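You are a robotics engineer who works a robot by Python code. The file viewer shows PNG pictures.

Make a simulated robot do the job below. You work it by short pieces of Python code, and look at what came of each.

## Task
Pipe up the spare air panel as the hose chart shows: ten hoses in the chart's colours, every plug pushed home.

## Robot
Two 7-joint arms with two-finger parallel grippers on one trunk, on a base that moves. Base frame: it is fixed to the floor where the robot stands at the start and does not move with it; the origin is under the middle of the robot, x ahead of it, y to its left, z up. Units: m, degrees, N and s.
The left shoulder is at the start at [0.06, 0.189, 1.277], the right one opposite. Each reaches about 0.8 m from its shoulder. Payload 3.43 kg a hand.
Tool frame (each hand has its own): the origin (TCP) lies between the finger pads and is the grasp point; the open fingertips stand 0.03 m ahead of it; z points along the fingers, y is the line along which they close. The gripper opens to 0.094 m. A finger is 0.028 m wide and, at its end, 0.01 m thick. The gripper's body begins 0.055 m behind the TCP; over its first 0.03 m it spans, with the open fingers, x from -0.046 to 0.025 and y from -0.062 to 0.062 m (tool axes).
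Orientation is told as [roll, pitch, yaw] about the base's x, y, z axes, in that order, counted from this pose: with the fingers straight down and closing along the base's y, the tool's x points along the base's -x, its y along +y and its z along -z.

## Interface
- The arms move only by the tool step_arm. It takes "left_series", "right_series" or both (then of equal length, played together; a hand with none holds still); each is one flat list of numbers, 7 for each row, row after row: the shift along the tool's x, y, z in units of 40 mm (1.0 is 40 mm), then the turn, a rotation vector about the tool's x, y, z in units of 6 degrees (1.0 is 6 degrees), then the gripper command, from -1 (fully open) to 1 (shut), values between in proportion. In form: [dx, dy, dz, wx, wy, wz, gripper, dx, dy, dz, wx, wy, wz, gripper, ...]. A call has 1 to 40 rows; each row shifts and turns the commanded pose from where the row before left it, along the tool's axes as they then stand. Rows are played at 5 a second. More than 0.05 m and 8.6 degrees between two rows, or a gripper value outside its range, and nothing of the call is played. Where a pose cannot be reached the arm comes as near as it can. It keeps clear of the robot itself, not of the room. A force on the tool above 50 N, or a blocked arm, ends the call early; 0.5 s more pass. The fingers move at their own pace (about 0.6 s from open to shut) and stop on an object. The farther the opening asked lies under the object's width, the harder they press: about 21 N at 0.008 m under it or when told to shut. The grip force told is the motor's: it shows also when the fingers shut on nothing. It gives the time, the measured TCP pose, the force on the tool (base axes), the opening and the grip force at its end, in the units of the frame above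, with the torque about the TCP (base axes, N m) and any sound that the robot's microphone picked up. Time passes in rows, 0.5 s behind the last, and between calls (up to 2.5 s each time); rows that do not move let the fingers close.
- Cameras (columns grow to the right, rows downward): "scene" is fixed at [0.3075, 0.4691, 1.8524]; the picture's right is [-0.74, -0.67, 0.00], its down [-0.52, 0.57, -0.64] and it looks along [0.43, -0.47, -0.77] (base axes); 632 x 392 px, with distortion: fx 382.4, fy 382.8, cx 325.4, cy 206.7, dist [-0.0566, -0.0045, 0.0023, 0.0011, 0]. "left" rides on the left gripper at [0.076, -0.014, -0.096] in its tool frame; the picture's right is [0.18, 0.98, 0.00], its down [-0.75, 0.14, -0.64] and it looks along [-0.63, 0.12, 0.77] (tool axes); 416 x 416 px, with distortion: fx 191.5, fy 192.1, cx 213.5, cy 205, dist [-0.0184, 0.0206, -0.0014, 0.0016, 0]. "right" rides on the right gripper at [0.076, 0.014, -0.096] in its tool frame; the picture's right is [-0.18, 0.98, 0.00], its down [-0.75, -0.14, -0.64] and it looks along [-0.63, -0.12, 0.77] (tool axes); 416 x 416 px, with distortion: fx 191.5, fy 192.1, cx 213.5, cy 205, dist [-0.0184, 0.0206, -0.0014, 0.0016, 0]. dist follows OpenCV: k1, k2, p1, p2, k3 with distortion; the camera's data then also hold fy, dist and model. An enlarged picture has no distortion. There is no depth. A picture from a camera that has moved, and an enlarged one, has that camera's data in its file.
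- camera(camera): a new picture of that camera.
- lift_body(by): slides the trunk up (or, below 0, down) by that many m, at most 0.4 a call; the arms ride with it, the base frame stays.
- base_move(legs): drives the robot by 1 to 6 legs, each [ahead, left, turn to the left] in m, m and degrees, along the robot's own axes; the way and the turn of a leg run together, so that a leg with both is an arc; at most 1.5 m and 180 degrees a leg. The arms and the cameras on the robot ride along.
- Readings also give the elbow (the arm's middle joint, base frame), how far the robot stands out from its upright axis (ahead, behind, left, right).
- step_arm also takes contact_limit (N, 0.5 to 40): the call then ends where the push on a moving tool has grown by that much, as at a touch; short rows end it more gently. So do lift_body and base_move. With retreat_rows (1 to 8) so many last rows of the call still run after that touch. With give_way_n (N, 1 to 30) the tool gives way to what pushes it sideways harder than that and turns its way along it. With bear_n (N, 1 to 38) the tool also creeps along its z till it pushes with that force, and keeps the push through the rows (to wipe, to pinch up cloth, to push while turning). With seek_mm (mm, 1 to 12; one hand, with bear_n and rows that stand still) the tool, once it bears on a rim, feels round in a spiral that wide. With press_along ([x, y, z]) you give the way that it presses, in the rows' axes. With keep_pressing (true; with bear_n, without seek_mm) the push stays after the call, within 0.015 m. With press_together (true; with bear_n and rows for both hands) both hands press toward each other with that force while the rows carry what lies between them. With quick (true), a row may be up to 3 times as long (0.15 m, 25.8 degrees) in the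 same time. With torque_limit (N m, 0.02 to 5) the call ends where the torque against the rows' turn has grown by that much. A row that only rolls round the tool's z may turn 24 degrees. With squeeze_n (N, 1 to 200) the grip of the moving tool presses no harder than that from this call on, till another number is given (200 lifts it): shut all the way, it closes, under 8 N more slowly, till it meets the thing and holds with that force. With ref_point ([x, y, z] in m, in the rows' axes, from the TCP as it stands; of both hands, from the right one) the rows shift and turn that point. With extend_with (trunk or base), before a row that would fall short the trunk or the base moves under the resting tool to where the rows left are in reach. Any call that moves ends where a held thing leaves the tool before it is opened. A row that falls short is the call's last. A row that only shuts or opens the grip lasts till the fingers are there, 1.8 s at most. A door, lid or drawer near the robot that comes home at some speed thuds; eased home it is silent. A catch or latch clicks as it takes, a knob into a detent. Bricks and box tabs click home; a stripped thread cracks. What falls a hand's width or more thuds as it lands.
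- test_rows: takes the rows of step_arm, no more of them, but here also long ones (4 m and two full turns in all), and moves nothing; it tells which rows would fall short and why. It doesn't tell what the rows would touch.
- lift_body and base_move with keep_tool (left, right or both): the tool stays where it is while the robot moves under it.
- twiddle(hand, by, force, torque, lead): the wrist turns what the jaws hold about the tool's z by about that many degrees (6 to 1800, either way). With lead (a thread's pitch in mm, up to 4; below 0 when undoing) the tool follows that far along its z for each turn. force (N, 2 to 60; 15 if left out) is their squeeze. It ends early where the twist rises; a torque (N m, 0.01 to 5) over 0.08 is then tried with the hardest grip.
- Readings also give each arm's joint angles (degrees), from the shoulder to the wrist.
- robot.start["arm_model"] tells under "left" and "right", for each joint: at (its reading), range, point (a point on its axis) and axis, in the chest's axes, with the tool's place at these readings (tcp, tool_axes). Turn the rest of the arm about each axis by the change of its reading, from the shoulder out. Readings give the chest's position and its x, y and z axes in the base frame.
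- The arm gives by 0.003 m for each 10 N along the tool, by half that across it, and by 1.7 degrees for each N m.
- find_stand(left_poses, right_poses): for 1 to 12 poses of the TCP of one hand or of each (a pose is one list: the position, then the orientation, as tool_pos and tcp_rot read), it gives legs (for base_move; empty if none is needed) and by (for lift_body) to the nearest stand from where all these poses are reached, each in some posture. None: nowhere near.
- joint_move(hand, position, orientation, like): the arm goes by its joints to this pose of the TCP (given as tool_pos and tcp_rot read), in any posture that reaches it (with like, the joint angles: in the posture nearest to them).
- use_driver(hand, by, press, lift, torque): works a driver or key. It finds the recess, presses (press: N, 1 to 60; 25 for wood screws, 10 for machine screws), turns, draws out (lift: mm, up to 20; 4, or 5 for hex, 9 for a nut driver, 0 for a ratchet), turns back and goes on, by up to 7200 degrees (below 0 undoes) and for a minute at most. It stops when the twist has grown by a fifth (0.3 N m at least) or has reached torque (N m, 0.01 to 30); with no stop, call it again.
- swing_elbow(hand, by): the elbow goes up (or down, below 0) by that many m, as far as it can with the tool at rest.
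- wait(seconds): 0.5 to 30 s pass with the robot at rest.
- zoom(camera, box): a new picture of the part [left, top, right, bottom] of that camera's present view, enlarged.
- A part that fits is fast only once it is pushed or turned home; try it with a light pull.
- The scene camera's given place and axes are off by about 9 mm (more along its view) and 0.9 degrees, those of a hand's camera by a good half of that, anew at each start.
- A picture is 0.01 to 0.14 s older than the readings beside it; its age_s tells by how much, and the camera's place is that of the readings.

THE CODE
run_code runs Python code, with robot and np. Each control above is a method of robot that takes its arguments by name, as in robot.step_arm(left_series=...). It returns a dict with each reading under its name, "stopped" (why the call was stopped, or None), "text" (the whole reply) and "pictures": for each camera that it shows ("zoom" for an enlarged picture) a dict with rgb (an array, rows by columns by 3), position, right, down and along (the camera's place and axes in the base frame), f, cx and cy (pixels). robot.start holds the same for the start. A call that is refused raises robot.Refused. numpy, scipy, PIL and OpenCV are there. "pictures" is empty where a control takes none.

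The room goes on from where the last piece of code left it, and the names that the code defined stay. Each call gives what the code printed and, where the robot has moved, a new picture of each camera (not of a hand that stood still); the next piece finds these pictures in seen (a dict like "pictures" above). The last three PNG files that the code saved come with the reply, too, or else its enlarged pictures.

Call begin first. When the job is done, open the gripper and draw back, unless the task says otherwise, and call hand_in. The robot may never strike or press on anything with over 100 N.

Request:
begin()

```text
The code runs in /workdir/runs/start0.
time: 0.0
left_tool_pos: [0.3179, 0.1434, 1.2614]
left_tcp_rot: [0.0, 0.1, -0.1]
left_force: [-0.5, 0.1, -0.8]
left_wrist_torque: [0.0, 0.01, -0.01]
left_width: 0.0942
left_gripper_force: 0.1
left_joint angles: [-9.6, -2.6, 0.5, 127.9, 0.0, 54.3, 9.6]
left_elbow: [0.0797, 0.1868, 1.5916]
right_tool_pos: [0.2588, -0.3614, 1.215]
right_tcp_rot: [0.0, 0.0, 0.0]
right_force: [0.3, 0.7, -0.3]
right_wrist_torque: [-0.02, 0.04, 0.0]
right_width: 0.094
right_gripper_force: 0.0
right_joint angles: [41.0, 0.5, 4.1, 131.3, 0.0, 44.1, -40.9]
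right_elbow: [0.0975, -0.2181, 1.5916]
trunk travel left (down, up): [-0.849, 0.141]
robot x, y, heading: [-0.0014, -0.0013, 0.3]
stands out: [0.364, 0.23, 0.264, 0.423]
chest position: [0.0002, -0.0022, 1.2763]
chest axes: [[1.0, 0.0, -0.0005], [0.0, 1.0, 0.0005], [0.0005, -0.0005, 1.0]]
at 0 s; pictures: scene, right, left
```

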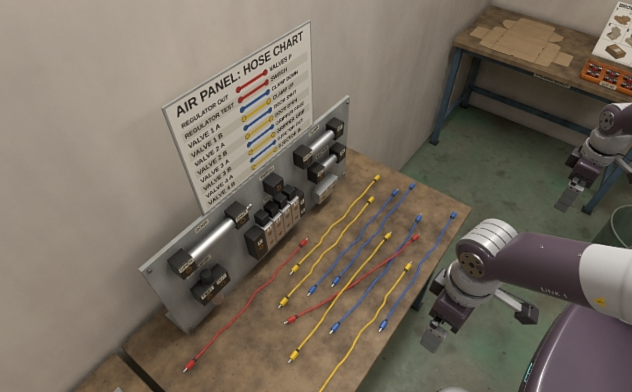

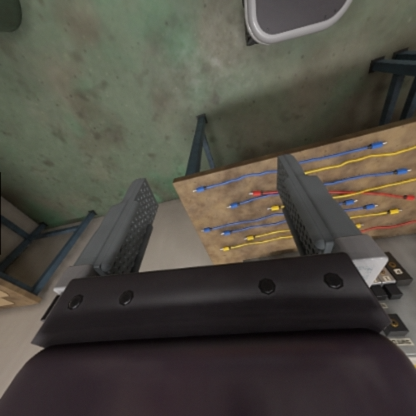

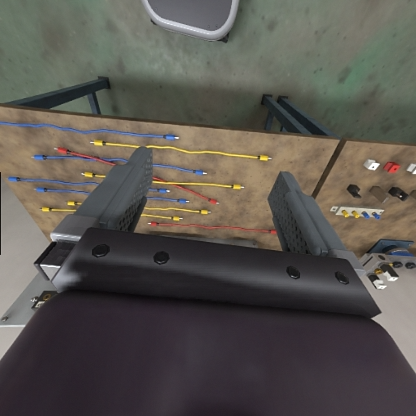

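```python
import json
print({k:(v if k not in('pictures','text') else None) for k,v in robot.start.items()})
for k,p in robot.start['pictures'].items():
    print(k,{a:b for a,b in p.items() if a!='rgb'})
from PIL import Image
def z(cam,box,name):
    r=robot.zoom(camera=cam,box=box)
    p=r['pictures']['zoom']
    Image.fromarray(p['rgb']).save(name)
    print(name,p['rgb'].shape,{a:b for a,b in p.items() if a!='rgb'})
    return p
a=z('scene',[150,10,330,220],'a.png')
b=z('scene',[130,170,300,340],'b.png')
c=z('scene',[230,90,370,270],'c.png')
```

```text
{'stopped': None, 'text': None, 'time': 0.0, 'left_tool_pos': [0.3179, 0.1434, 1.2614], 'left_tcp_rot': [0.0, 0.1, -0.1], 'left_force': [-0.5, 0.1, -0.8], 'left_wrist_torque': [0.0, 0.01, -0.01], 'left_width': 0.0942, 'left_gripper_force': 0.1, 'left_joint angles': [-9.6, -2.6, 0.5, 127.9, 0.0, 54.3, 9.6], 'left_elbow': [0.0797, 0.1868, 1.5916], 'right_tool_pos': [0.2588, -0.3614, 1.215], 'right_tcp_rot': [0.0, 0.0, 0.0], 'right_force': [0.3, 0.7, -0.3], 'right_wrist_torque': [-0.02, 0.04, 0.0], 'right_width': 0.094, 'right_gripper_force': 0.0, 'right_joint angles': [41.0, 0.5, 4.1, 131.3, 0.0, 44.1, -40.9], 'right_elbow': [0.0975, -0.2181, 1.5916], 'trunk travel left (down, up)': [-0.849, 0.141], 'robot x, y, heading': [-0.0014, -0.0013, 0.3], 'stands out': [0.364, 0.23, 0.264, 0.423], 'chest position': [0.0002, -0.0022, 1.2763], 'chest axes': [[1.0, 0.0, -0.0005], [0.0, 1.0, 0.0005], [0.0005, -0.0005, 1.0]], 'pictures': None, 'arm_model': {'left': {'at': [-9.61, -2.59, 0.47, 127.85, 0.0, 54.27, 9.61], 'range': [[-129.0, 129.0], [-18.0, 155.0], [-26.0, 95.0], [2.0, 147.0], [-164.0, 164.0], [-115.0, 55.0], [-172.0, 172.0]], 'point': [[0.0595, 0.1894, -0.0997], [0.0594, 0.1894, 0.0003], [0.0523, 0.1907, 0.1589], [0.0806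, 0.186, 0.3189], [0.1698, 0.1708, 0.2965], [0.3171, 0.1459, 0.1892], [0.3171, 0.1458, 0.1192]], 'axis': [[-0.0005, 0.0005, 1.0], [0.167, 0.986, -0.0004], [0.167, 0.986, -0.0004], [0.167, 0.986, -0.0004], [-0.8006, 0.1358, 0.5836], [0.167, 0.986, -0.0003], [-0.0005, 0.0004, 1.0]], 'slides': [False, False, False, False, False, False, False], 'tcp': [0.3172, 0.1458, -0.0158], 'tool_axes': [[-1.0, 0.0, -0.0005], [0.0, 1.0, -0.0004], [0.0005, -0.0004, -1.0]]}, 'right': {'at': [40.95, 0.53, 4.11, 131.27, -0.01, 44.07, -40.94], 'range': [[-129.0, 129.0], [-18.0, 155.0], [-26.0, 95.0], [2.0, 147.0], [-164.0, 164.0], [-115.0, 55.0], [-172.0, 172.0]], 'point': [[0.0595, -0.1883, -0.0995], [0.0594, -0.1882, 0.0005], [0.0605, -0.1891, 0.1593], [0.0962, -0.2201, 0.3147], [0.1605, -0.2759, 0.2767], [0.2572, -0.3599, 0.1447], [0.2573, -0.3599, 0.0747]], 'axis': [[0.0005, -0.0005, -1.0], [0.6554, 0.7553, -0.0001], [0.6554, 0.7553, -0.0001], [0.6554, 0.7553, -0.0001], [0.5258, -0.4564, -0.7178], [0.6553, 0.7554, -0.0002], [0.0005, -0.0007, -1.0]], 'slides': [False, False, False, False, False, False, False], 'tcp': [0.2573, -0.36, -0.0603], 'tool_axes': [[-1.0, 0.0, -0.0005], [0.0, 1.0, -0.0007], [0.0005, -0.0007, -1.0]]}}}
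scene {'position': array([0.3075, 0.4691, 1.8524]), 'right': array([-0.7419, -0.6705,  0.    ]), 'down': array([-0.5161,  0.5711, -0.6384]), 'along': array([ 0.428 , -0.4737, -0.7697]), 'f': 382.4, 'cx': 325.4, 'cy': 206.7, 'fy': 382.8, 'dist': array([-0.0566, -0.0045,  0.0023,  0.0011,  0.    ]), 'model': 'radial', 'age_s': 0.045}
right {'position': array([ 0.1807, -0.3465,  1.3115]), 'right': array([1.838e-01, 9.830e-01, 1.000e-04]), 'down': array([ 0.753 , -0.1409,  0.6427]), 'along': array([ 0.6317, -0.118 , -0.7662]), 'f': 191.5, 'cx': 213.5, 'cy': 205.0, 'fy': 192.1, 'dist': array([-0.0184,  0.0206, -0.0014,  0.0016,  0.    ]), 'model': 'radial', 'age_s': 0.016}
left {'position': array([0.2419, 0.1296, 1.357 ]), 'right': array([-1.856e-01,  9.826e-01, -1.000e-04]), 'down': array([0.7533, 0.1423, 0.6421]), 'along': array([ 0.631 ,  0.1191, -0.7666]), 'f': 191.5, 'cx': 213.5, 'cy': 205.0, 'fy': 192.1, 'dist': array([-0.0184,  0.0206, -0.0014,  0.0016,  0.    ]), 'model': 'radial', 'age_s': 0.029}
a.png (389, 632, 3) {'position': array([0.3075, 0.4691, 1.8524]), 'right': array([-0.7419, -0.6705,  0.    ]), 'down': array([-0.5161,  0.5711, -0.6384]), 'along': array([ 0.428 , -0.4737, -0.7697]), 'f': 686.1, 'cx': 474.7, 'cy': 365.5, 'age_s': 0.045}
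b.png (389, 632, 3) {'position': array([0.3075, 0.4691, 1.8524]), 'right': array([-0.7419, -0.6705,  0.    ]), 'down': array([-0.5161,  0.5711, -0.6384]), 'along': array([ 0.428 , -0.4737, -0.7697]), 'f': 858.1, 'cx': 569.0, 'cy': 84.2, 'age_s': 0.045}
c.png (389, 632, 3) {'position': array([0.3075, 0.4691, 1.8524]), 'right': array([-0.7419, -0.6705,  0.    ]), 'down': array([-0.5161,  0.5711, -0.6384]), 'along': array([ 0.428 , -0.4737, -0.7697]), 'f': 820.4, 'cx': 371.3, 'cy': 253.1, 'age_s': 0.045}
at 0 s; pictures: a.png, b.png, c.png
```

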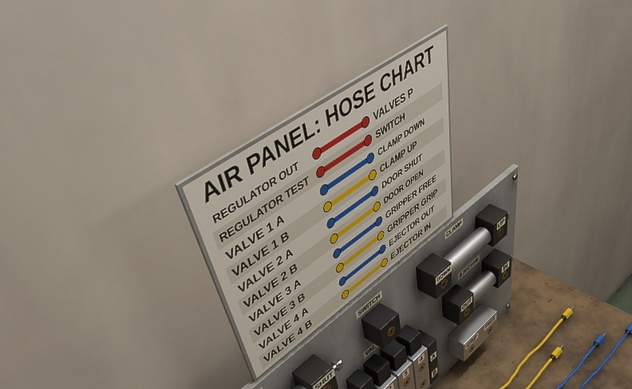

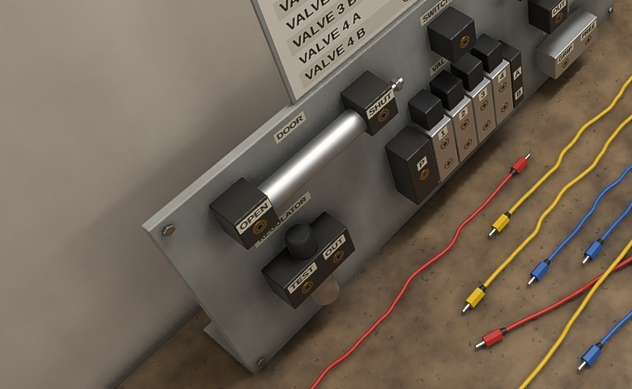

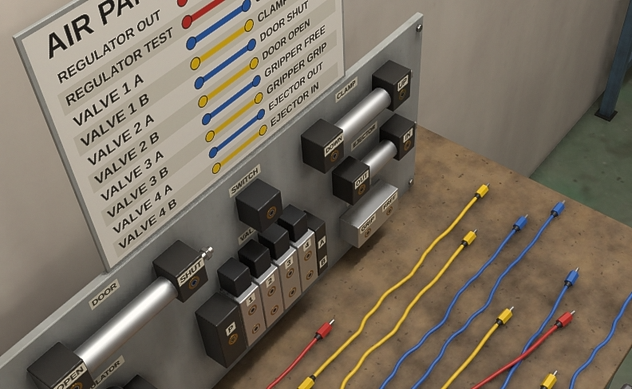

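```python
a=z('scene',[170,50,320,150],'a.png')
b=z('scene',[180,110,320,210],'b.png')
c=z('scene',[235,180,315,265],'c.png')
```

```text
a.png (389, 632, 3) {'position': array([0.3075, 0.4691, 1.8524]), 'right': array([-0.7419, -0.6705,  0.    ]), 'down': array([-0.5161,  0.5711, -0.6384]), 'along': array([ 0.428 , -0.4737, -0.7697]), 'f': 1435.4, 'cx': 624.9, 'cy': 602.5, 'age_s': 0.045}
b.png (389, 632, 3) {'position': array([0.3075, 0.4691, 1.8524]), 'right': array([-0.7419, -0.6705,  0.    ]), 'down': array([-0.5161,  0.5711, -0.6384]), 'along': array([ 0.428 , -0.4737, -0.7697]), 'f': 1466.8, 'cx': 609.4, 'cy': 376.5, 'age_s': 0.045}
c.png (389, 632, 3) {'position': array([0.3075, 0.4691, 1.8524]), 'right': array([-0.7419, -0.6705,  0.    ]), 'down': array([-0.5161,  0.5711, -0.6384]), 'along': array([ 0.428 , -0.4737, -0.7697]), 'f': 1746.2, 'cx': 547.1, 'cy': 122.4, 'age_s': 0.045}
at 0 s; pictures: a.png, b.png, c.png
```

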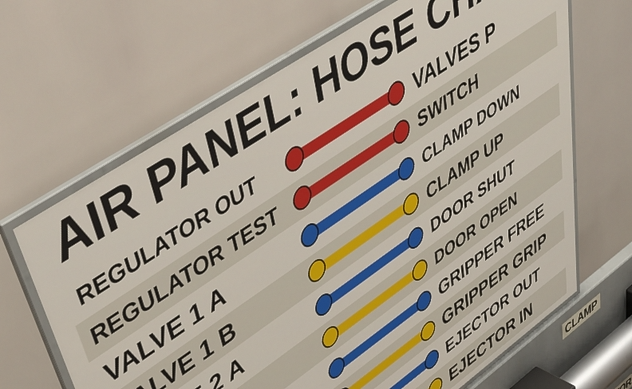

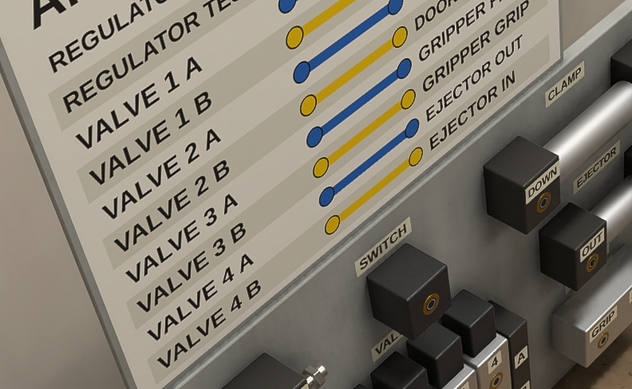

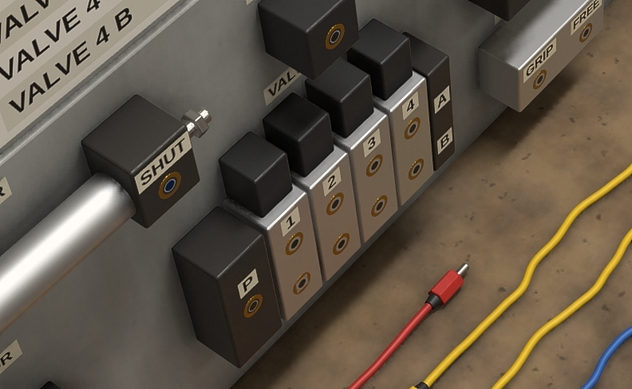

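```python
a=z('scene',[285,110,360,210],'a.png')
b=z('scene',[270,160,470,300],'b.png')
c=z('scene',[170,250,420,392],'c.png')
```

```text
a.png (389, 632, 3) {'position': array([0.3075, 0.4691, 1.8524]), 'right': array([-0.7419, -0.6705,  0.    ]), 'down': array([-0.5161,  0.5711, -0.6384]), 'along': array([ 0.428 , -0.4737, -0.7697]), 'f': 1480.4, 'cx': 327.4, 'cy': 376.4, 'age_s': 0.045}
b.png (389, 632, 3) {'position': array([0.3075, 0.4691, 1.8524]), 'right': array([-0.7419, -0.6705,  0.    ]), 'down': array([-0.5161,  0.5711, -0.6384]), 'along': array([ 0.428 , -0.4737, -0.7697]), 'f': 1055.1, 'cx': 191.3, 'cy': 130.2, 'age_s': 0.045}
c.png (389, 632, 3) {'position': array([0.3075, 0.4691, 1.8524]), 'right': array([-0.7419, -0.6705,  0.    ]), 'down': array([-0.5161,  0.5711, -0.6384]), 'along': array([ 0.428 , -0.4737, -0.7697]), 'f': 947.4, 'cx': 394.4, 'cy': -93.2, 'age_s': 0.045}
at 0 s; pictures: a.png, b.png, c.png
```

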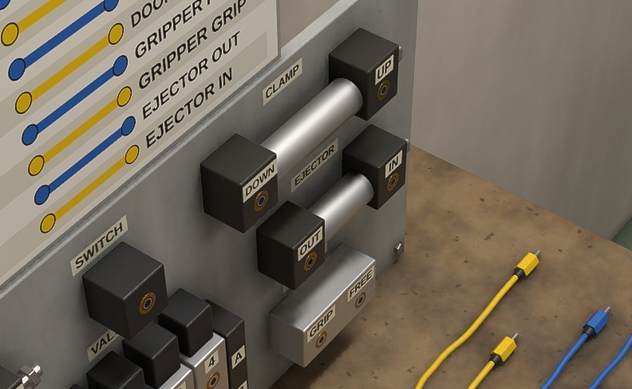

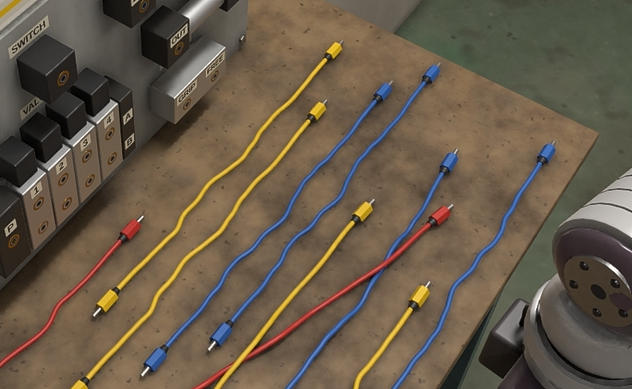

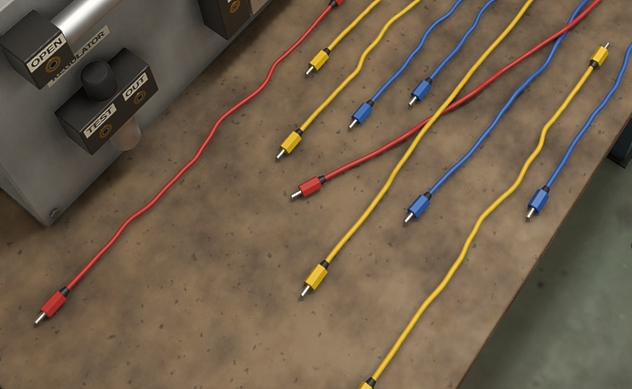

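```python
import cv2, time
from scipy.spatial.transform import Rotation as Rot
np.set_printoptions(precision=4,suppress=True,linewidth=150)
def camR(p):
    return np.array([p['right'],p['down'],p['along']]).T
def Kof(p):
    return np.array([[p['f'],0,p['cx']],[0,p.get('fy',p['f']),p['cy']],[0,0,1.]])
def ray(p,u,v):
    d=np.array(p.get('dist',np.zeros(5)),float)
    xy=cv2.undistortPoints(np.array([[[u,v]]],float),Kof(p),d)[0,0]
    r=camR(p)@np.array([xy[0],xy[1],1.]); return np.array(p['position']),r/np.linalg.norm(r)
def proj(p,X):
    X=np.atleast_2d(np.array(X,float))
    c=(X-p['position'])@camR(p)
    d=np.array(p.get('dist',np.zeros(5)),float)
    uv,_=cv2.projectPoints(c,np.zeros(3),np.zeros(3),Kof(p),d)
    return uv[:,0,:]
def tri(rays):
    A=np.zeros((3,3));b=np.zeros(3)
    for o,d in rays:
        M=np.eye(3)-np.outer(d,d);A+=M;b+=M@o
    X=np.linalg.solve(A,b)
    return X,[np.linalg.norm((np.eye(3)-np.outer(d,d))@(X-o)) for o,d in rays]
def onz(p,u,v,zz):
    o,d=ray(p,u,v);return o+d*(zz-o[2])/d[2]
S=robot.start['pictures']
pairs=[((453,215),None,(200,189)),((408,266),(96,143),(377,145)),((382,324),(172,137),None),((189,366),(272,231),None),((303,243),(152,224),None),((293,356),(235,187),None),((376,180),None,(226,249)),((412,186),None,(207,229))]
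for s,l,r in pairs:
    rs=[ray(S['scene'],*s)]
    if l: rs.append(ray(S['left'],*l))
    if r and not l: rs.append(ray(S['right'],*r))
    print(s,tri(rs))
```

```text
(453, 215) (array([ 0.5339, -0.4583,  0.7925]), [np.float64(0.0011068208728823312), np.float64(0.00110682087288247)])
(408, 266) (array([ 0.5387, -0.1859,  0.7801]), [np.float64(0.00045076483798190005), np.float64(0.0004507648379817432)])
(382, 324) (array([0.4742, 0.0432, 0.8023]), [np.float64(0.008080536545801978), np.float64(0.008080536545801912)])
(189, 366) (array([0.7862, 0.4811, 0.8118]), [np.float64(0.0014106135552376135), np.float64(0.00141061355523762)])
(303, 243) (array([ 0.8416, -0.0126,  0.8051]), [np.float64(0.0019825042385136155), np.float64(0.001982504238513489)])
(293, 356) (array([0.6027, 0.2729, 0.806 ]), [np.float64(0.001229965391546085), np.float64(0.0012299653915459634)])
(376, 180) (array([ 0.8439, -0.4128,  0.8011]), [np.float64(0.007449979273639296), np.float64(0.007449979273639348)])
(412, 186) (array([ 0.72  , -0.4733,  0.7978]), [np.float64(0.00023506597398294856), np.float64(0.00023506597398311574)])
at 0 s; pictures: none, as the robot has not moved
```

```python
a=z('scene',[400,250,560,360],'a.png')
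b=z('scene',[540,110,632,220],'b.png')
c=z('left',[40,130,380,320],'c.png')
```

```text
a.png (389, 632, 3) {'position': array([0.3075, 0.4691, 1.8524]), 'right': array([-0.7419, -0.6705,  0.    ]), 'down': array([-0.5161,  0.5711, -0.6384]), 'along': array([ 0.428 , -0.4737, -0.7697]), 'f': 1305.7, 'cx': -224.3, 'cy': -148.0, 'age_s': 0.045}
b.png (389, 632, 3) {'position': array([0.3075, 0.4691, 1.8524]), 'right': array([-0.7419, -0.6705,  0.    ]), 'down': array([-0.5161,  0.5711, -0.6384]), 'along': array([ 0.428 , -0.4737, -0.7697]), 'f': 1292.1, 'cx': -595.4, 'cy': 344.5, 'age_s': 0.045}
c.png (416, 416, 3) {'position': array([0.2419, 0.1296, 1.357 ]), 'right': array([-0.1856,  0.9826, -0.0001]), 'down': array([0.7533, 0.1423, 0.6421]), 'along': array([ 0.631 ,  0.1191, -0.7666]), 'f': 233.8, 'cx': 213.0, 'cy': 183.1, 'age_s': 0.029}
at 0 s; pictures: a.png, b.png, c.png
```

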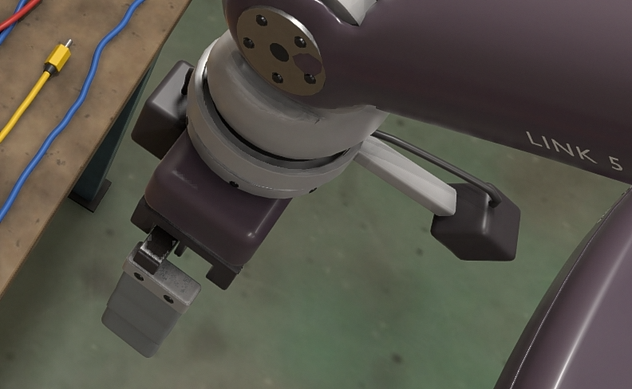

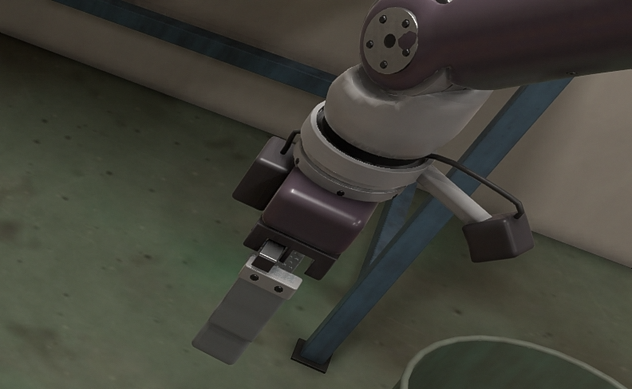

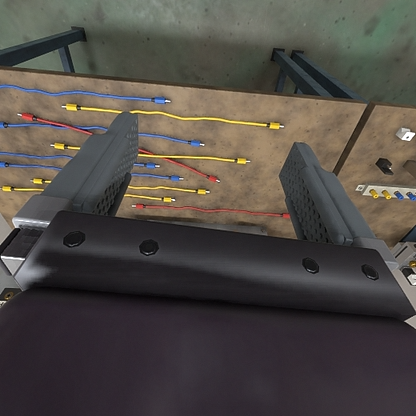

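```python
R0=np.diag([-1.,1,-1])
def RPY(r,p,y): return Rot.from_euler('xyz',[r,p,y],degrees=True).as_matrix()@R0
def toRPY(R): return Rot.from_matrix(R@R0).as_euler('xyz',degrees=True)
ST=dict(robot.start)
GR={'left':-1.,'right':-1.}
def upd(r):
    for k,v in r.items():
        if k not in('pictures',): ST[k]=v
    return r
def pose(h): return np.array(ST[h+'_tool_pos']),RPY(*ST[h+'_tcp_rot'])
def seg(p0,Ra,p1,Rb,g,n=None,v=0.04,w=7.0):
    rv=Rot.from_matrix(Ra.T@Rb).as_rotvec()
    if n is None: n=max(1,int(np.ceil(np.linalg.norm(p1-p0)/v)),int(np.ceil(np.degrees(np.linalg.norm(rv))/w)))
    rows=[];Rc=Ra
    for i in range(n):
        d=Rc.T@(p1-p0)/n/0.04
        rows.append(list(d)+list(np.degrees(rv)/n/6)+[g])
        Rc=Rc@Rot.from_rotvec(rv/n).as_matrix()
    return rows
def flat(rows): return [float(x) for r in rows for x in r]
def path(h,wps,g=None,v=0.04,w=7.0):
    p,R=pose(h);rows=[]
    g=GR[h] if g is None else g
    for p1,R1 in wps:
        p1=p if p1 is None else np.array(p1,float); R1=R if R1 is None else R1
        rows+=seg(p,R,p1,R1,g,v=v,w=w);p,R=p1,R1
    return rows
def show(h):
    print(h,'t',ST['time'],ST[h+'_tool_pos'],ST[h+'_tcp_rot'],'F',ST[h+'_force'],'w',ST[h+'_width'],'gf',ST[h+'_gripper_force'],'q',ST[h+'_joint angles'],'stop',ST['stopped'])
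def play(h,rows,**kw):
    r=None
    for i in range(0,len(rows),40):
        r=upd(robot.step_arm(**{h+'_series':flat(rows[i:i+40])},**kw))
        GR[h]=rows[min(i+39,len(rows)-1)][6]
        if r['stopped']: print('STOPPED',r['stopped']);break
    return r
def go(h,p=None,R=None,g=None,v=0.04,w=7.0,quiet=False,**kw):
    r=play(h,path(h,[(p,R)],g,v,w),**kw)
    if not quiet: show(h)
    return r
def test(h,wps):
    p,R=pose(h);rows=[]
    for p1,R1 in wps:
        p1=np.array(p1,float)
        rows+=seg(p,R,p1,R1,GR[h],v=0.1,w=20);p,R=p1,R1
    return robot.test_rows(**{h+'_series':flat(rows)})['text']
print(test('left',[((0.6,0.12,1.1),RPY(0,-45,0))]))
r=go('left',(0.6,0.12,1.1),RPY(0,-45,0))
print(r['text']); print(r['pictures'].keys())
```

```text
every row is in reach
left t 2.9 [0.5996, 0.1232, 1.1018] [0.1, -45.1, 0.0] F [-0.2, 0.0, 0.5] w 0.0942 gf 0.1 q [-9.6, 6.2, 81.6, 45.2, -71.2, 7.3, 78.0] stop None
time: 2.9
left_tool_pos: [0.5996, 0.1232, 1.1018]
left_tcp_rot: [0.1, -45.1, 0.0]
left_force: [-0.2, 0.0, 0.5]
left_wrist_torque: [0.07, 0.02, -0.03]
left_width: 0.0942
left_gripper_force: 0.1
left_joint angles: [-9.6, 6.2, 81.6, 45.2, -71.2, 7.3, 78.0]
left_elbow: [0.2357, 0.1625, 1.4061]
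right_tool_pos: [0.2589, -0.3613, 1.2159]
right_tcp_rot: [0.0, 0.1, 0.0]
right_force: [-0.7, -0.2, -0.1]
right_wrist_torque: [0.01, -0.01, 0.0]
right_width: 0.094
right_gripper_force: 0.0
right_joint angles: [40.9, 0.5, 4.1, 131.3, 0.0, 44.2, -40.9]
right_elbow: [0.0975, -0.2181, 1.5916]
left joints allow a turn about the tool's z of: [340.0, -130.0]
trunk travel left (down, up): [-0.849, 0.141]
robot x, y, heading: [-0.0014, -0.0013, 0.3]
stands out: [0.631, 0.23, 0.264, 0.423]
chest position: [0.0013, -0.0011, 1.2765]
chest axes: [[1.0, 0.0, -0.0012], [0.0, 1.0, 0.0006], [0.0012, -0.0006, 1.0]]
dict_keys([])
at 3 s; pictures: scene, left
```

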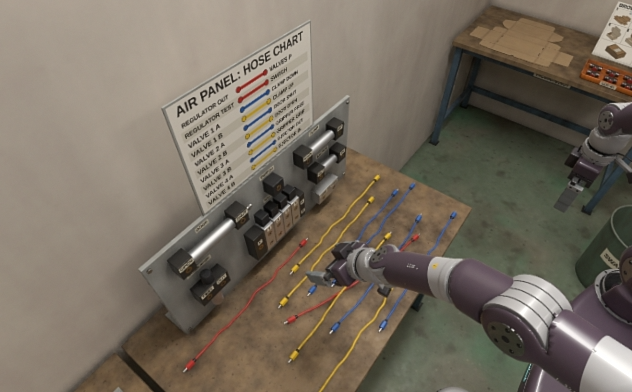

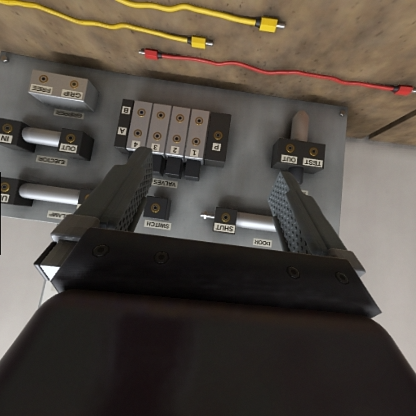

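```python
print({a:b for a,b in seen['left'].items() if a!='rgb'})
VIEWS=[]
def zv(h,box,name=None,rot=False):
    r=robot.zoom(camera=h,box=box); p=r['pictures']['zoom']
    p=dict(p)
    if h!='scene': p['tool']=pose(h)
    p['hand']=h
    if name:
        im=p['rgb'][::-1,::-1] if rot else p['rgb']
        Image.fromarray(np.ascontiguousarray(im)).save(name)
    return p
a=zv('left',[110,85,240,215],'a.png');b=zv('left',[0,60,140,220],'b.png');c=zv('left',[200,110,340,250],'c.png')
print(onz(S['left'],190,40,0.25),onz(S['left'],190,40,0.15), onz(S['left'],190,125,0.8),onz(S['left'],20,106,0.8))
for s,l in [((260,243),(217,148)),((209,295),(313,163)),((185,265),None),((276,189),(154,208)),((241,216),(225,217)),((339,130),None),((339,157),(7,128)),((331,185),(43,79))]:
    if l: print(s,tri([ray(S['scene'],*s),ray(seen['left'],*l)]))
```

```text
{'position': array([0.4775, 0.107 , 1.1164]), 'right': array([-0.1344,  0.9824, -0.1295]), 'down': array([0.0777, 0.1407, 0.987 ]), 'along': array([ 0.9879,  0.1226, -0.0952]), 'f': 191.5, 'cx': 213.5, 'cy': 205.0, 'fy': 192.1, 'dist': array([-0.0184,  0.0206, -0.0014,  0.0016,  0.    ]), 'model': 'radial', 'age_s': 0.031}
[0.2483 0.0248 0.25  ] [0.2489 0.0153 0.15  ] [0.4249 0.0966 0.8   ] [ 0.4627 -0.3493  0.8   ]
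(260, 243) (array([0.8473, 0.1446, 0.9666]), [np.float64(0.00037778488112714503), np.float64(0.0003777848811272805)])
(209, 295) (array([0.8228, 0.3387, 0.9709]), [np.float64(0.0007523558913040869), np.float64(0.0007523558913040277)])
(276, 189) (array([0.8655, 0.0432, 1.0997]), [np.float64(0.0048215965207140145), np.float64(0.004821596520713899)])
(241, 216) (array([0.8587, 0.1766, 1.1026]), [np.float64(0.004580732062688811), np.float64(0.004580732062688903)])
(339, 157) (array([ 0.8973, -0.2602,  0.984 ]), [np.float64(0.0064526066922060464), np.float64(0.006452606692206013)])
(331, 185) (array([ 0.9086, -0.2309,  0.8627]), [np.float64(0.0038126911240773534), np.float64(0.0038126911240775577)])
at 3 s; pictures: a.png, b.png, c.png
```

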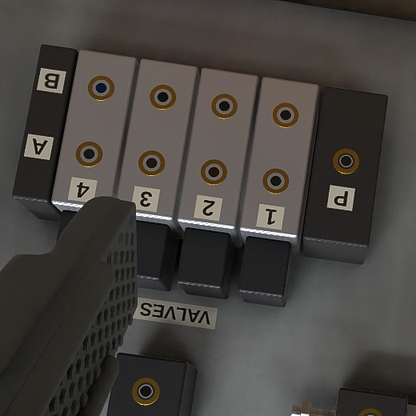

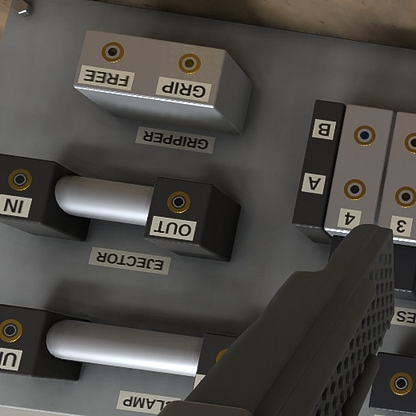

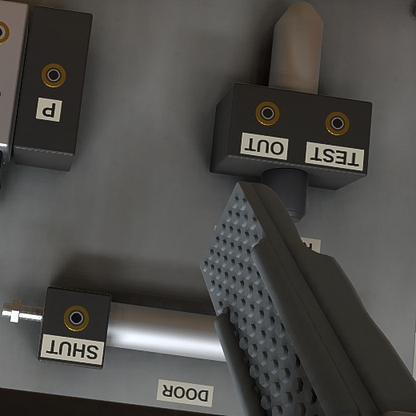

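```python
print(robot.find_stand(left_poses=[[0.80,0.45,1.12,0,-30,6],[0.80,0.36,0.99,0,-30,6],[0.83,0.0,0.95,0,-30,6],[0.55,0.3,0.83,0,-30,90]],right_poses=[[0.88,-0.27,1.12,0,-30,6],[0.83,0.1,0.95,0,-30,6],[0.8,-0.4,0.83,0,-30,-90]]))
```

```text
{'stopped': None, 'text': 'legs: [[0.375, 0.0, 0.0]]\nby: 0.0', 'legs': [[0.375, 0.0, 0.0]], 'by': 0.0, 'pictures': {}}
at 3 s; pictures: scene
```

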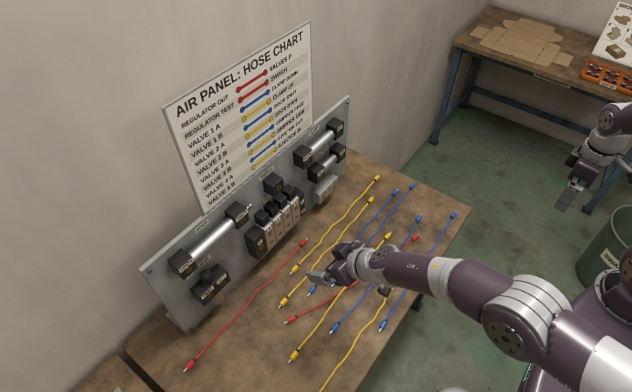

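```python
print(test('left',[((0.5,0.2,1.1),RPY(0,0,0)),((0.5,0.2,1.1),RPY(0,0,-90)),((0.5,0.2,1.1),RPY(0,0,-160))]))
print(test('left',[((0.5,0.2,1.1),RPY(0,0,0)),((0.5,0.2,1.1),RPY(0,0,90)),((0.5,0.2,1.1),RPY(0,0,170))]))
r=play('left',path('left',[((0.5,0.2,1.1),RPY(0,0,0)),((0.5,0.2,1.1),RPY(0,0,90)),((0.5,0.2,1.1),RPY(0,0,160))]));show('left')
```

```text
every row is in reach
every row is in reach
left t 10.5 [0.4999, 0.1991, 1.0991] [0.2, 0.1, 160.0] F [-0.5, 0.2, -0.2] w 0.0942 gf 0.0 q [1.5, 44.3, -4.7, 100.7, 0.4, 39.5, 158.1] stop None
at 10 s; pictures: scene, left
```

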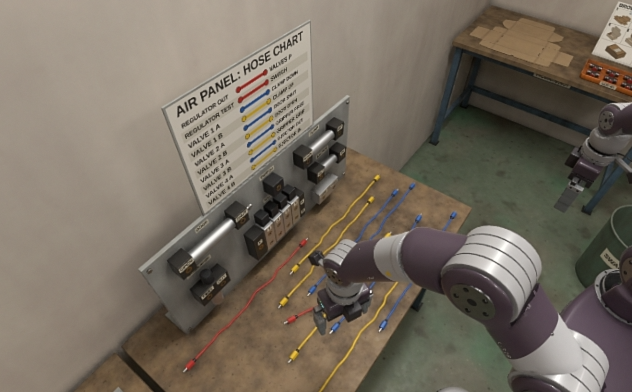

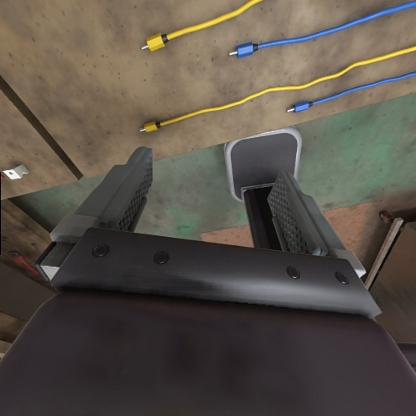

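```python
p=seen['left']
for zz in (0.1,0.2,0.3): print(onz(p,258,188,zz),onz(p,262,133,zz))
Rn=RPY(0,-30,160)
print(test('left',[((0.45,0.22,1.0),Rn)]))
r=go('left',(0.45,0.22,1.0),RPY(0,-12,160))
```

```text
[-0.2293  0.0045  0.1   ] [ 0.1498 -0.0246  0.1   ]
[-0.1557  0.0212  0.2   ] [ 0.1887 -0.0053  0.2   ]
[-0.0821  0.0378  0.3   ] [0.2277 0.014  0.3   ]
left hand would fall short: row 2 (row 2: joint 6 at its end (1 is at the shoulder); short by 0.037 m and 10.0 degrees; no clear posture reaches the last pose from here; it does with the base 0.1 m ahead and 0.0 to the left; it does with the tool turned by [12.0, -4.0, -8.0] degrees about the base axes; with extend_with the robot looks for a place from which the rows are in reach)
left t 11.6 [0.4534, 0.2196, 0.9973] [-0.1, -12.3, 160.2] F [-0.6, 0.2, -0.2] w 0.0942 gf 0.0 q [2.3, 55.4, 0.9, 97.6, -7.7, 37.6, 164.4] stop None
at 12 s; pictures: scene, left
```

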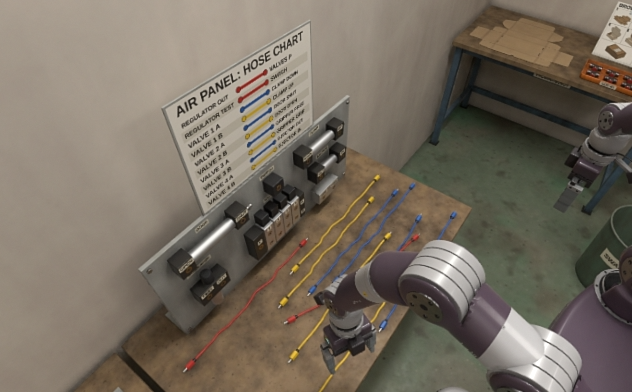

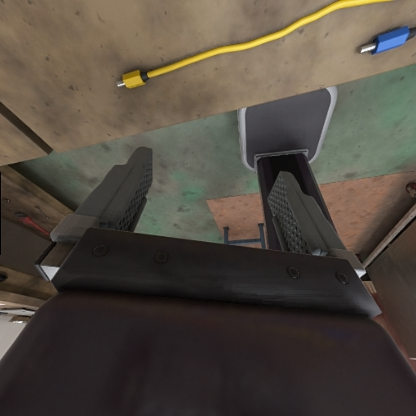

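```python
a=zv('left',[98,45,168,115],'a.png');b=zv('left',[346,5,416,75],'b.png')
print({k:v for k,v in a.items() if k!='rgb'})
c=z('scene',[275,330,315,370],'c.png')
```

```text
{'position': array([0.5476, 0.2009, 1.0758]), 'right': array([-0.1651, -0.9854, -0.0423]), 'down': array([-0.6139,  0.0691,  0.7863]), 'along': array([-0.7719,  0.1557, -0.6163]), 'f': 1130.6, 'cx': 685.7, 'cy': 943.9, 'age_s': 0.033, 'tool': (array([0.4534, 0.2196, 0.9973]), array([[ 0.9193, -0.3391, -0.1998],
       [-0.331 , -0.9408,  0.0738],
       [-0.213 , -0.0017, -0.977 ]])), 'hand': 'left'}
c.png (389, 632, 3) {'position': array([0.3075, 0.4691, 1.8524]), 'right': array([-0.7419, -0.6705,  0.    ]), 'down': array([-0.5161,  0.5711, -0.6384]), 'along': array([ 0.428 , -0.4737, -0.7697]), 'f': 3630.7, 'cx': 608.0, 'cy': -1173.6, 'age_s': 0.083}
at 12 s; pictures: a.png, b.png, c.png
```

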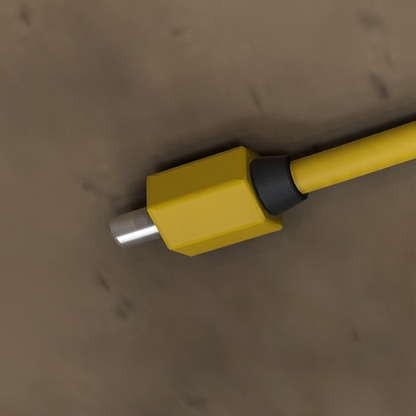

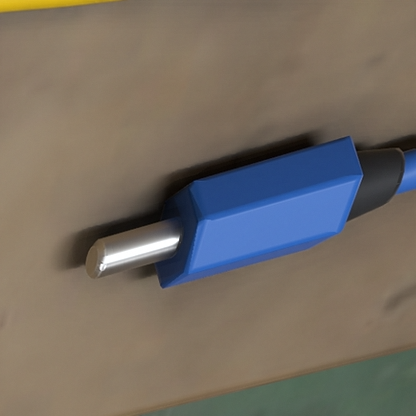

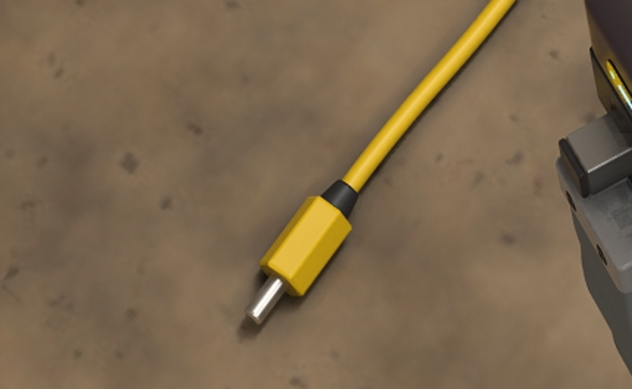

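```python
r=play('left',path('left',[((0.42,0.25,1.15),RPY(0,0,90)),((0.36,0.25,1.2),RPY(0,-20,0))]));show('left')
r=upd(robot.base_move(legs=[[0.25,0,0]]));print(r['text'])
```

```text
left t 17.2 [0.355, 0.25, 1.2006] [0.2, -20.4, -0.6] F [-0.4, -0.1, 0.0] w 0.0942 gf 0.0 q [15.5, -0.3, 3.7, 140.5, 18.6, 17.2, -32.9] stop None
time: 19.5
left_tool_pos: [0.6106, 0.2502, 1.2011]
left_tcp_rot: [0.2, -20.3, -0.5]
left_force: [-0.3, 0.3, -0.6]
left_wrist_torque: [0.02, 0.0, 0.01]
left_width: 0.0942
left_gripper_force: 0.1
left_joint angles: [15.5, -0.1, 3.7, 140.3, 18.5, 17.1, -32.8]
left_elbow: [0.3557, 0.2004, 1.5907]
right_tool_pos: [0.5129, -0.3606, 1.2144]
right_tcp_rot: [0.0, 0.1, 0.0]
right_force: [-0.4, 0.1, 0.2]
right_wrist_torque: [-0.02, 0.02, -0.01]
right_width: 0.094
right_gripper_force: 0.0
right_joint angles: [40.9, 0.5, 4.1, 131.2, 0.0, 44.2, -40.9]
right_elbow: [0.3546, -0.2211, 1.592]
trunk travel left (down, up): [-0.849, 0.141]
robot x, y, heading: [0.2554, -0.0017, 0.2]
stands out: [0.38, 0.245, 0.313, 0.423]
chest position: [0.2562, 0.0001, 1.2774]
chest axes: [[1.0, 0.0, -0.0016], [0.0, 1.0, 0.0002], [0.0016, -0.0002, 1.0]]
at 19 s; pictures: scene, right, left
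```

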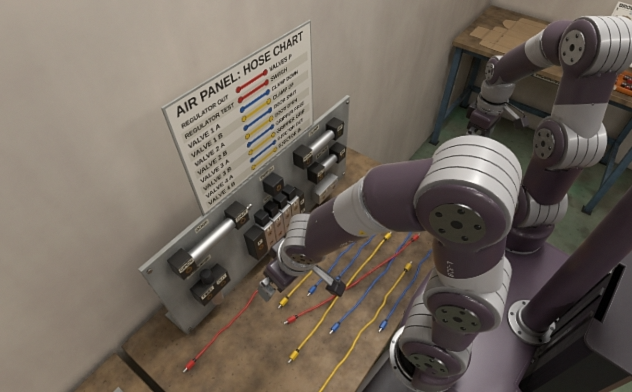

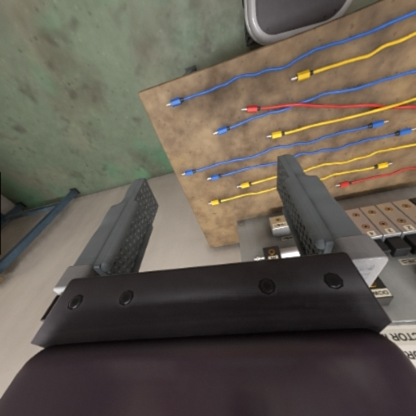

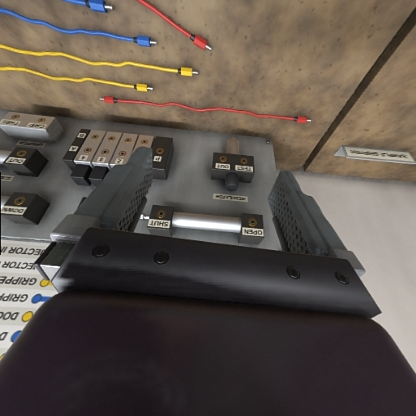

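```python
def snap(h):
    r=robot.camera(camera=h); p=dict(r['pictures'][h]); p['hand']=h
    if h!='scene': p['tool']=pose(h)
    return p
def save(p,name,scale=1,rot=False):
    im=p['rgb'] if isinstance(p,dict) else p
    if scale!=1: im=cv2.resize(im,None,fx=scale,fy=scale,interpolation=cv2.INTER_CUBIC)
    if rot: im=im[::-1,::-1]
    Image.fromarray(np.ascontiguousarray(im)).save(name)
vA=snap('left')
go('left',(0.58,0.12,1.2),RPY(0,-50,0))
vB=snap('left')
save(vA,'a.png',2);save(vB,'b.png',2)
```

```text
left t 20.4 [0.5983, 0.2029, 1.1986] [0.3, -31.3, -0.4] F [-0.4, 0.5, -0.3] w 0.0942 gf 0.1 q [4.3, -18.1, 23.7, 141.2, 46.8, 3.0, -50.8] stop None
at 20 s; pictures: scene, left, a.png, b.png
```

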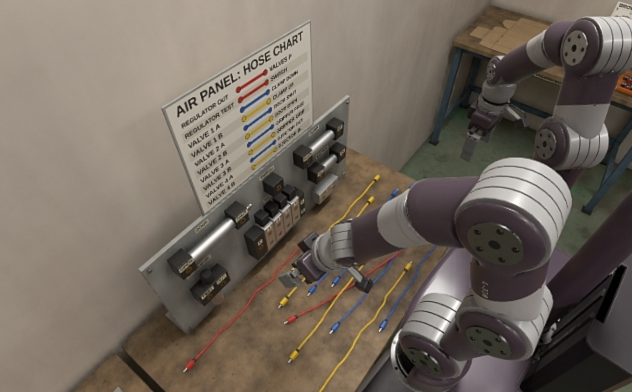

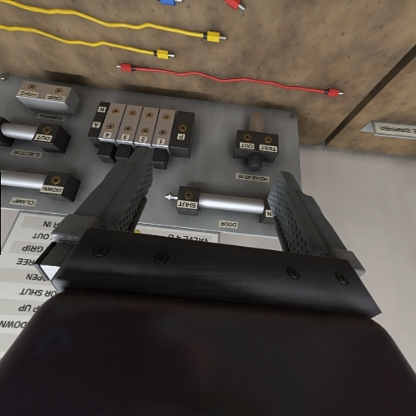

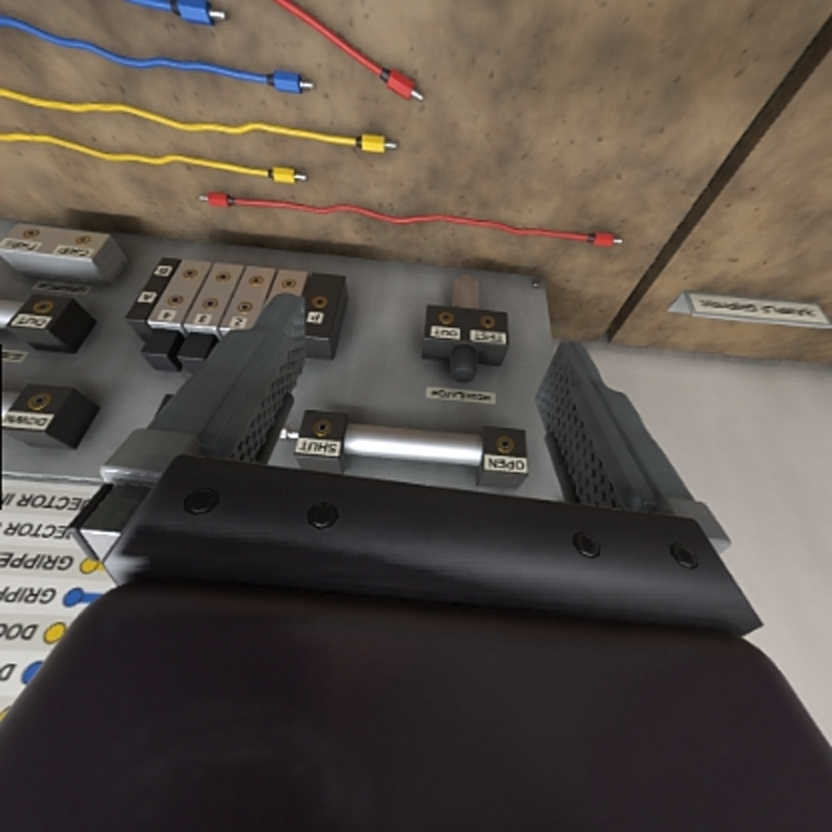

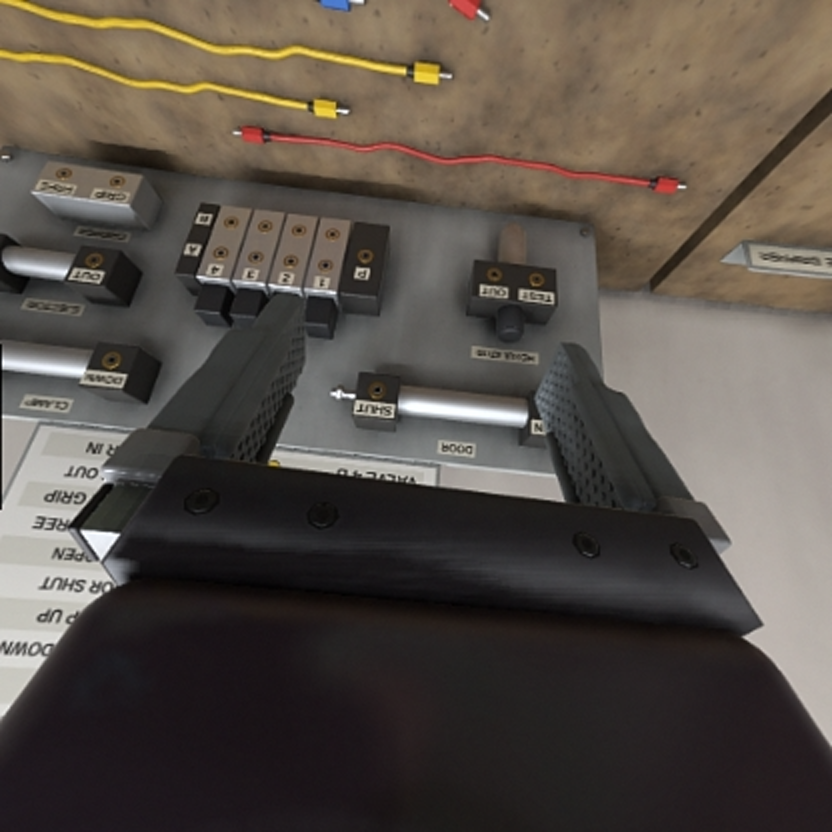

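```python
def go(h,p=None,R=None,g=None,v=0.04,w=7.0,quiet=False,via=(),force=False,**kw):
    rows=path(h,list(via)+[(p,R)],g,v,w)
    if len(rows)<=40 : t=robot.test_rows(**{h+'_series':flat(rows)})['text']
    else: t=robot.test_rows(**{h+'_series':flat(path(h,list(via)+[(p,R)],g,0.08,15))})['text']
    if 'every row is in reach' not in t and not force:
        raise RuntimeError(t)
    r=play(h,rows,**kw)
    if not quiet: show(h)
    return r
v1={'position': np.array([0.4775, 0.107 , 1.1164]), 'right': np.array([-0.1344,  0.9824, -0.1295]), 'down': np.array([0.0777, 0.1407, 0.987 ]), 'along': np.array([ 0.9879,  0.1226, -0.0952]), 'f': 191.5, 'cx': 213.5, 'cy': 205.0, 'fy': 192.1, 'dist': np.array([-0.0184,  0.0206, -0.0014,  0.0016,  0.    ])}
obs1={'P':(218.1,135),'1B':(199.3,120.8),'1A':(196,141.4),'2B':(180,118),'2A':(176.7,138.7),'3B':(160.8,115.2),'3A':(157.3,135.8),'4B':(141.5,112.3),'4A':(137.8,133),'ROUT':(290,148),'TEST':(313.5,151.5),'SHUT':(225.4,217),'SWITCH':(155.3,207.2),'GRIP':(63.6,84.5),'FREE':(38,81.5),'EOUT':(60,138),'EIN':(7,130),'UP':(3,187),'DOWN':(76,196)}
obsA={'P':(320,303),'1B':(290,284),'2B':(256,281),'2A':(246,306),'3B':(223,277),'3A':(211,303),'4B':(190,273),'4A':(176,300),'ROUT':(446,317),'TEST':(488,321),'SHUT':(321,428),'OPEN':(505,443),'GRIP':(85,240),'FREE':(30,233),'EOUT':(44,307),'DOWN':(39,401)}
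obsB={'P':(365,256),'1B':(332,235),'1A':(325,266),'2B':(299,231),'2A':(290,261),'3B':(265,226),'3A':(256,257),'4B':(231,222),'4A':(220,253),'ROUT':(494,274),'TEST':(536,280),'SHUT':(377,389),'GRIP':(117,181),'FREE':(64,174),'EOUT':(95,260),'DOWN':(111,360)}
PORT={}
for k in list(obs1)+['OPEN']:
    rs=[]
    if k in obs1: rs.append(ray(v1,*obs1[k]))
    if k in obsA: rs.append(ray(vA,obsA[k][0]/2-.25,obsA[k][1]/2-.25))
    if k in obsB: rs.append(ray(vB,obsB[k][0]/2-.25,obsB[k][1]/2-.25))
    if len(rs)>1:
        X,e=tri(rs);PORT[k]=X;print(k,X,np.array(e))
a=zv('left',[340,100,416,160],'a.png',rot=True)
```

```text
P [0.8564 0.145  0.9342] [0.0007 0.0015 0.0009]
1B [0.8594 0.1028 0.9098] [0.0012 0.0026 0.0015]
1A [0.8592 0.1014 0.9557] [0. 0.]
2B [0.8629 0.0628 0.9102] [0.0011 0.0016 0.0005]
2A [0.8594 0.0635 0.9559] [0.0017 0.0033 0.0016]
3B [0.8643 0.0238 0.9112] [0.0014 0.0019 0.0005]
3A [0.8639 0.0241 0.9555] [0.0016 0.0026 0.001 ]
4B [ 0.8672 -0.0153  0.9115] [0.0015 0.0023 0.0008]
4A [ 0.8683 -0.016   0.9554] [0.0012 0.0027 0.0014]
ROUT [0.838  0.2952 0.9417] [0.001  0.0014 0.0004]
TEST [0.8337 0.345  0.9419] [0.0008 0.0019 0.0011]
SHUT [0.8485 0.1802 1.1002] [0.0009 0.0005 0.0004]
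GRIP [ 0.88   -0.1623  0.8758] [0.0139 0.0094 0.0046]
FREE [ 0.8737 -0.2066  0.8871] [0.0083 0.0058 0.0025]
EOUT [ 0.8824 -0.1521  0.9845] [0.0126 0.0075 0.0052]
DOWN [ 0.8948 -0.1092  1.0924] [0.013  0.0071 0.0067]
at 20 s; pictures: a.png
```

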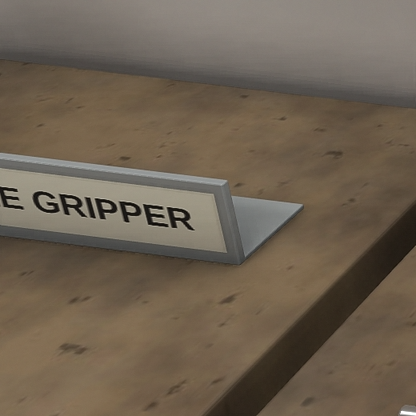

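```python
def onplane(p,u,v,n,X0):
    o,d=ray(p,u,v);return o+d*((X0-o)@n)/(d@n)
NP=np.array([np.cos(np.radians(5.2)),np.sin(np.radians(5.2)),0])
X0=PORT['P']
for k in ['GRIP','FREE','EOUT','DOWN']: PORT[k]=onplane(vB,obsB[k][0]/2-.25,obsB[k][1]/2-.25,NP,X0)
PORT['OPEN']=onplane(vA,505/2,443/2,NP,X0)
for k in ['SWITCH','EIN','UP']: PORT[k]=onplane(v1,*obs1[k],NP,X0)
for k,v in PORT.items(): print(k,v)
print(test('left',[((0.68,0.2,1.12),RPY(0,-35,5))]))
go('left',(0.68,0.2,1.12),RPY(0,-35,5))
def zoom_at(h,X,half=35,p0=None):
    p0=p0 or snap(h)
    u,v=proj(p0,X)[0]
    u=min(max(u,half),416-half);v=min(max(v,half),416-half)
    return zv(h,[float(u-half),float(v-half),float(u+half),float(v+half)])
p0=snap('left')
a=zoom_at('left',PORT['P'],35,p0);save(a,'a.png',2)
a=zoom_at('left',PORT['ROUT'],35,p0);save(a,'b.png',2)
```

```text
P [0.8564 0.145  0.9342]
1B [0.8594 0.1028 0.9098]
1A [0.8592 0.1014 0.9557]
2B [0.8629 0.0628 0.9102]
2A [0.8594 0.0635 0.9559]
3B [0.8643 0.0238 0.9112]
3A [0.8639 0.0241 0.9555]
4B [ 0.8672 -0.0153  0.9115]
4A [ 0.8683 -0.016   0.9554]
ROUT [0.838  0.2952 0.9417]
TEST [0.8337 0.345  0.9419]
SHUT [0.8485 0.1802 1.1002]
GRIP [ 0.8843 -0.1611  0.8708]
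FREE [ 0.8896 -0.2196  0.8723]
EOUT [ 0.8829 -0.1462  0.9838]
DOWN [ 0.8777 -0.0891  1.0989]
OPEN [0.8366 0.3625 1.0966]
SWITCH [0.8659 0.0409 1.0997]
EIN [ 0.8937 -0.2647  0.9892]
UP [ 0.8922 -0.2485  1.1004]
left hand would fall short: row 1, 2 (row 1: joint 2 at its end (1 is at the shoulder); short by 0.044 m and 3.0 degrees; another posture of the arm reaches the last pose; with extend_with the robot looks for a place from which the rows are in reach)
Traceback (most recent call last):
  File "code15", line 11, in <module>
    go('left',(0.68,0.2,1.12),RPY(0,-35,5))
    ~~^^^^^^^^^^^^^^^^^^^^^^^^^^^^^^^^^^^^^
  File "code14", line 7, in go
    raise RuntimeError(t)
RuntimeError: left hand would fall short: row 1, 3 (row 1: joint 2 at its end (1 is at the shoulder); short by 0.025 m and 1.0 degrees; another posture of the arm reaches the last pose; with extend_with the robot looks for a place from which the rows are in reach)
at 20 s; pictures: scene
```

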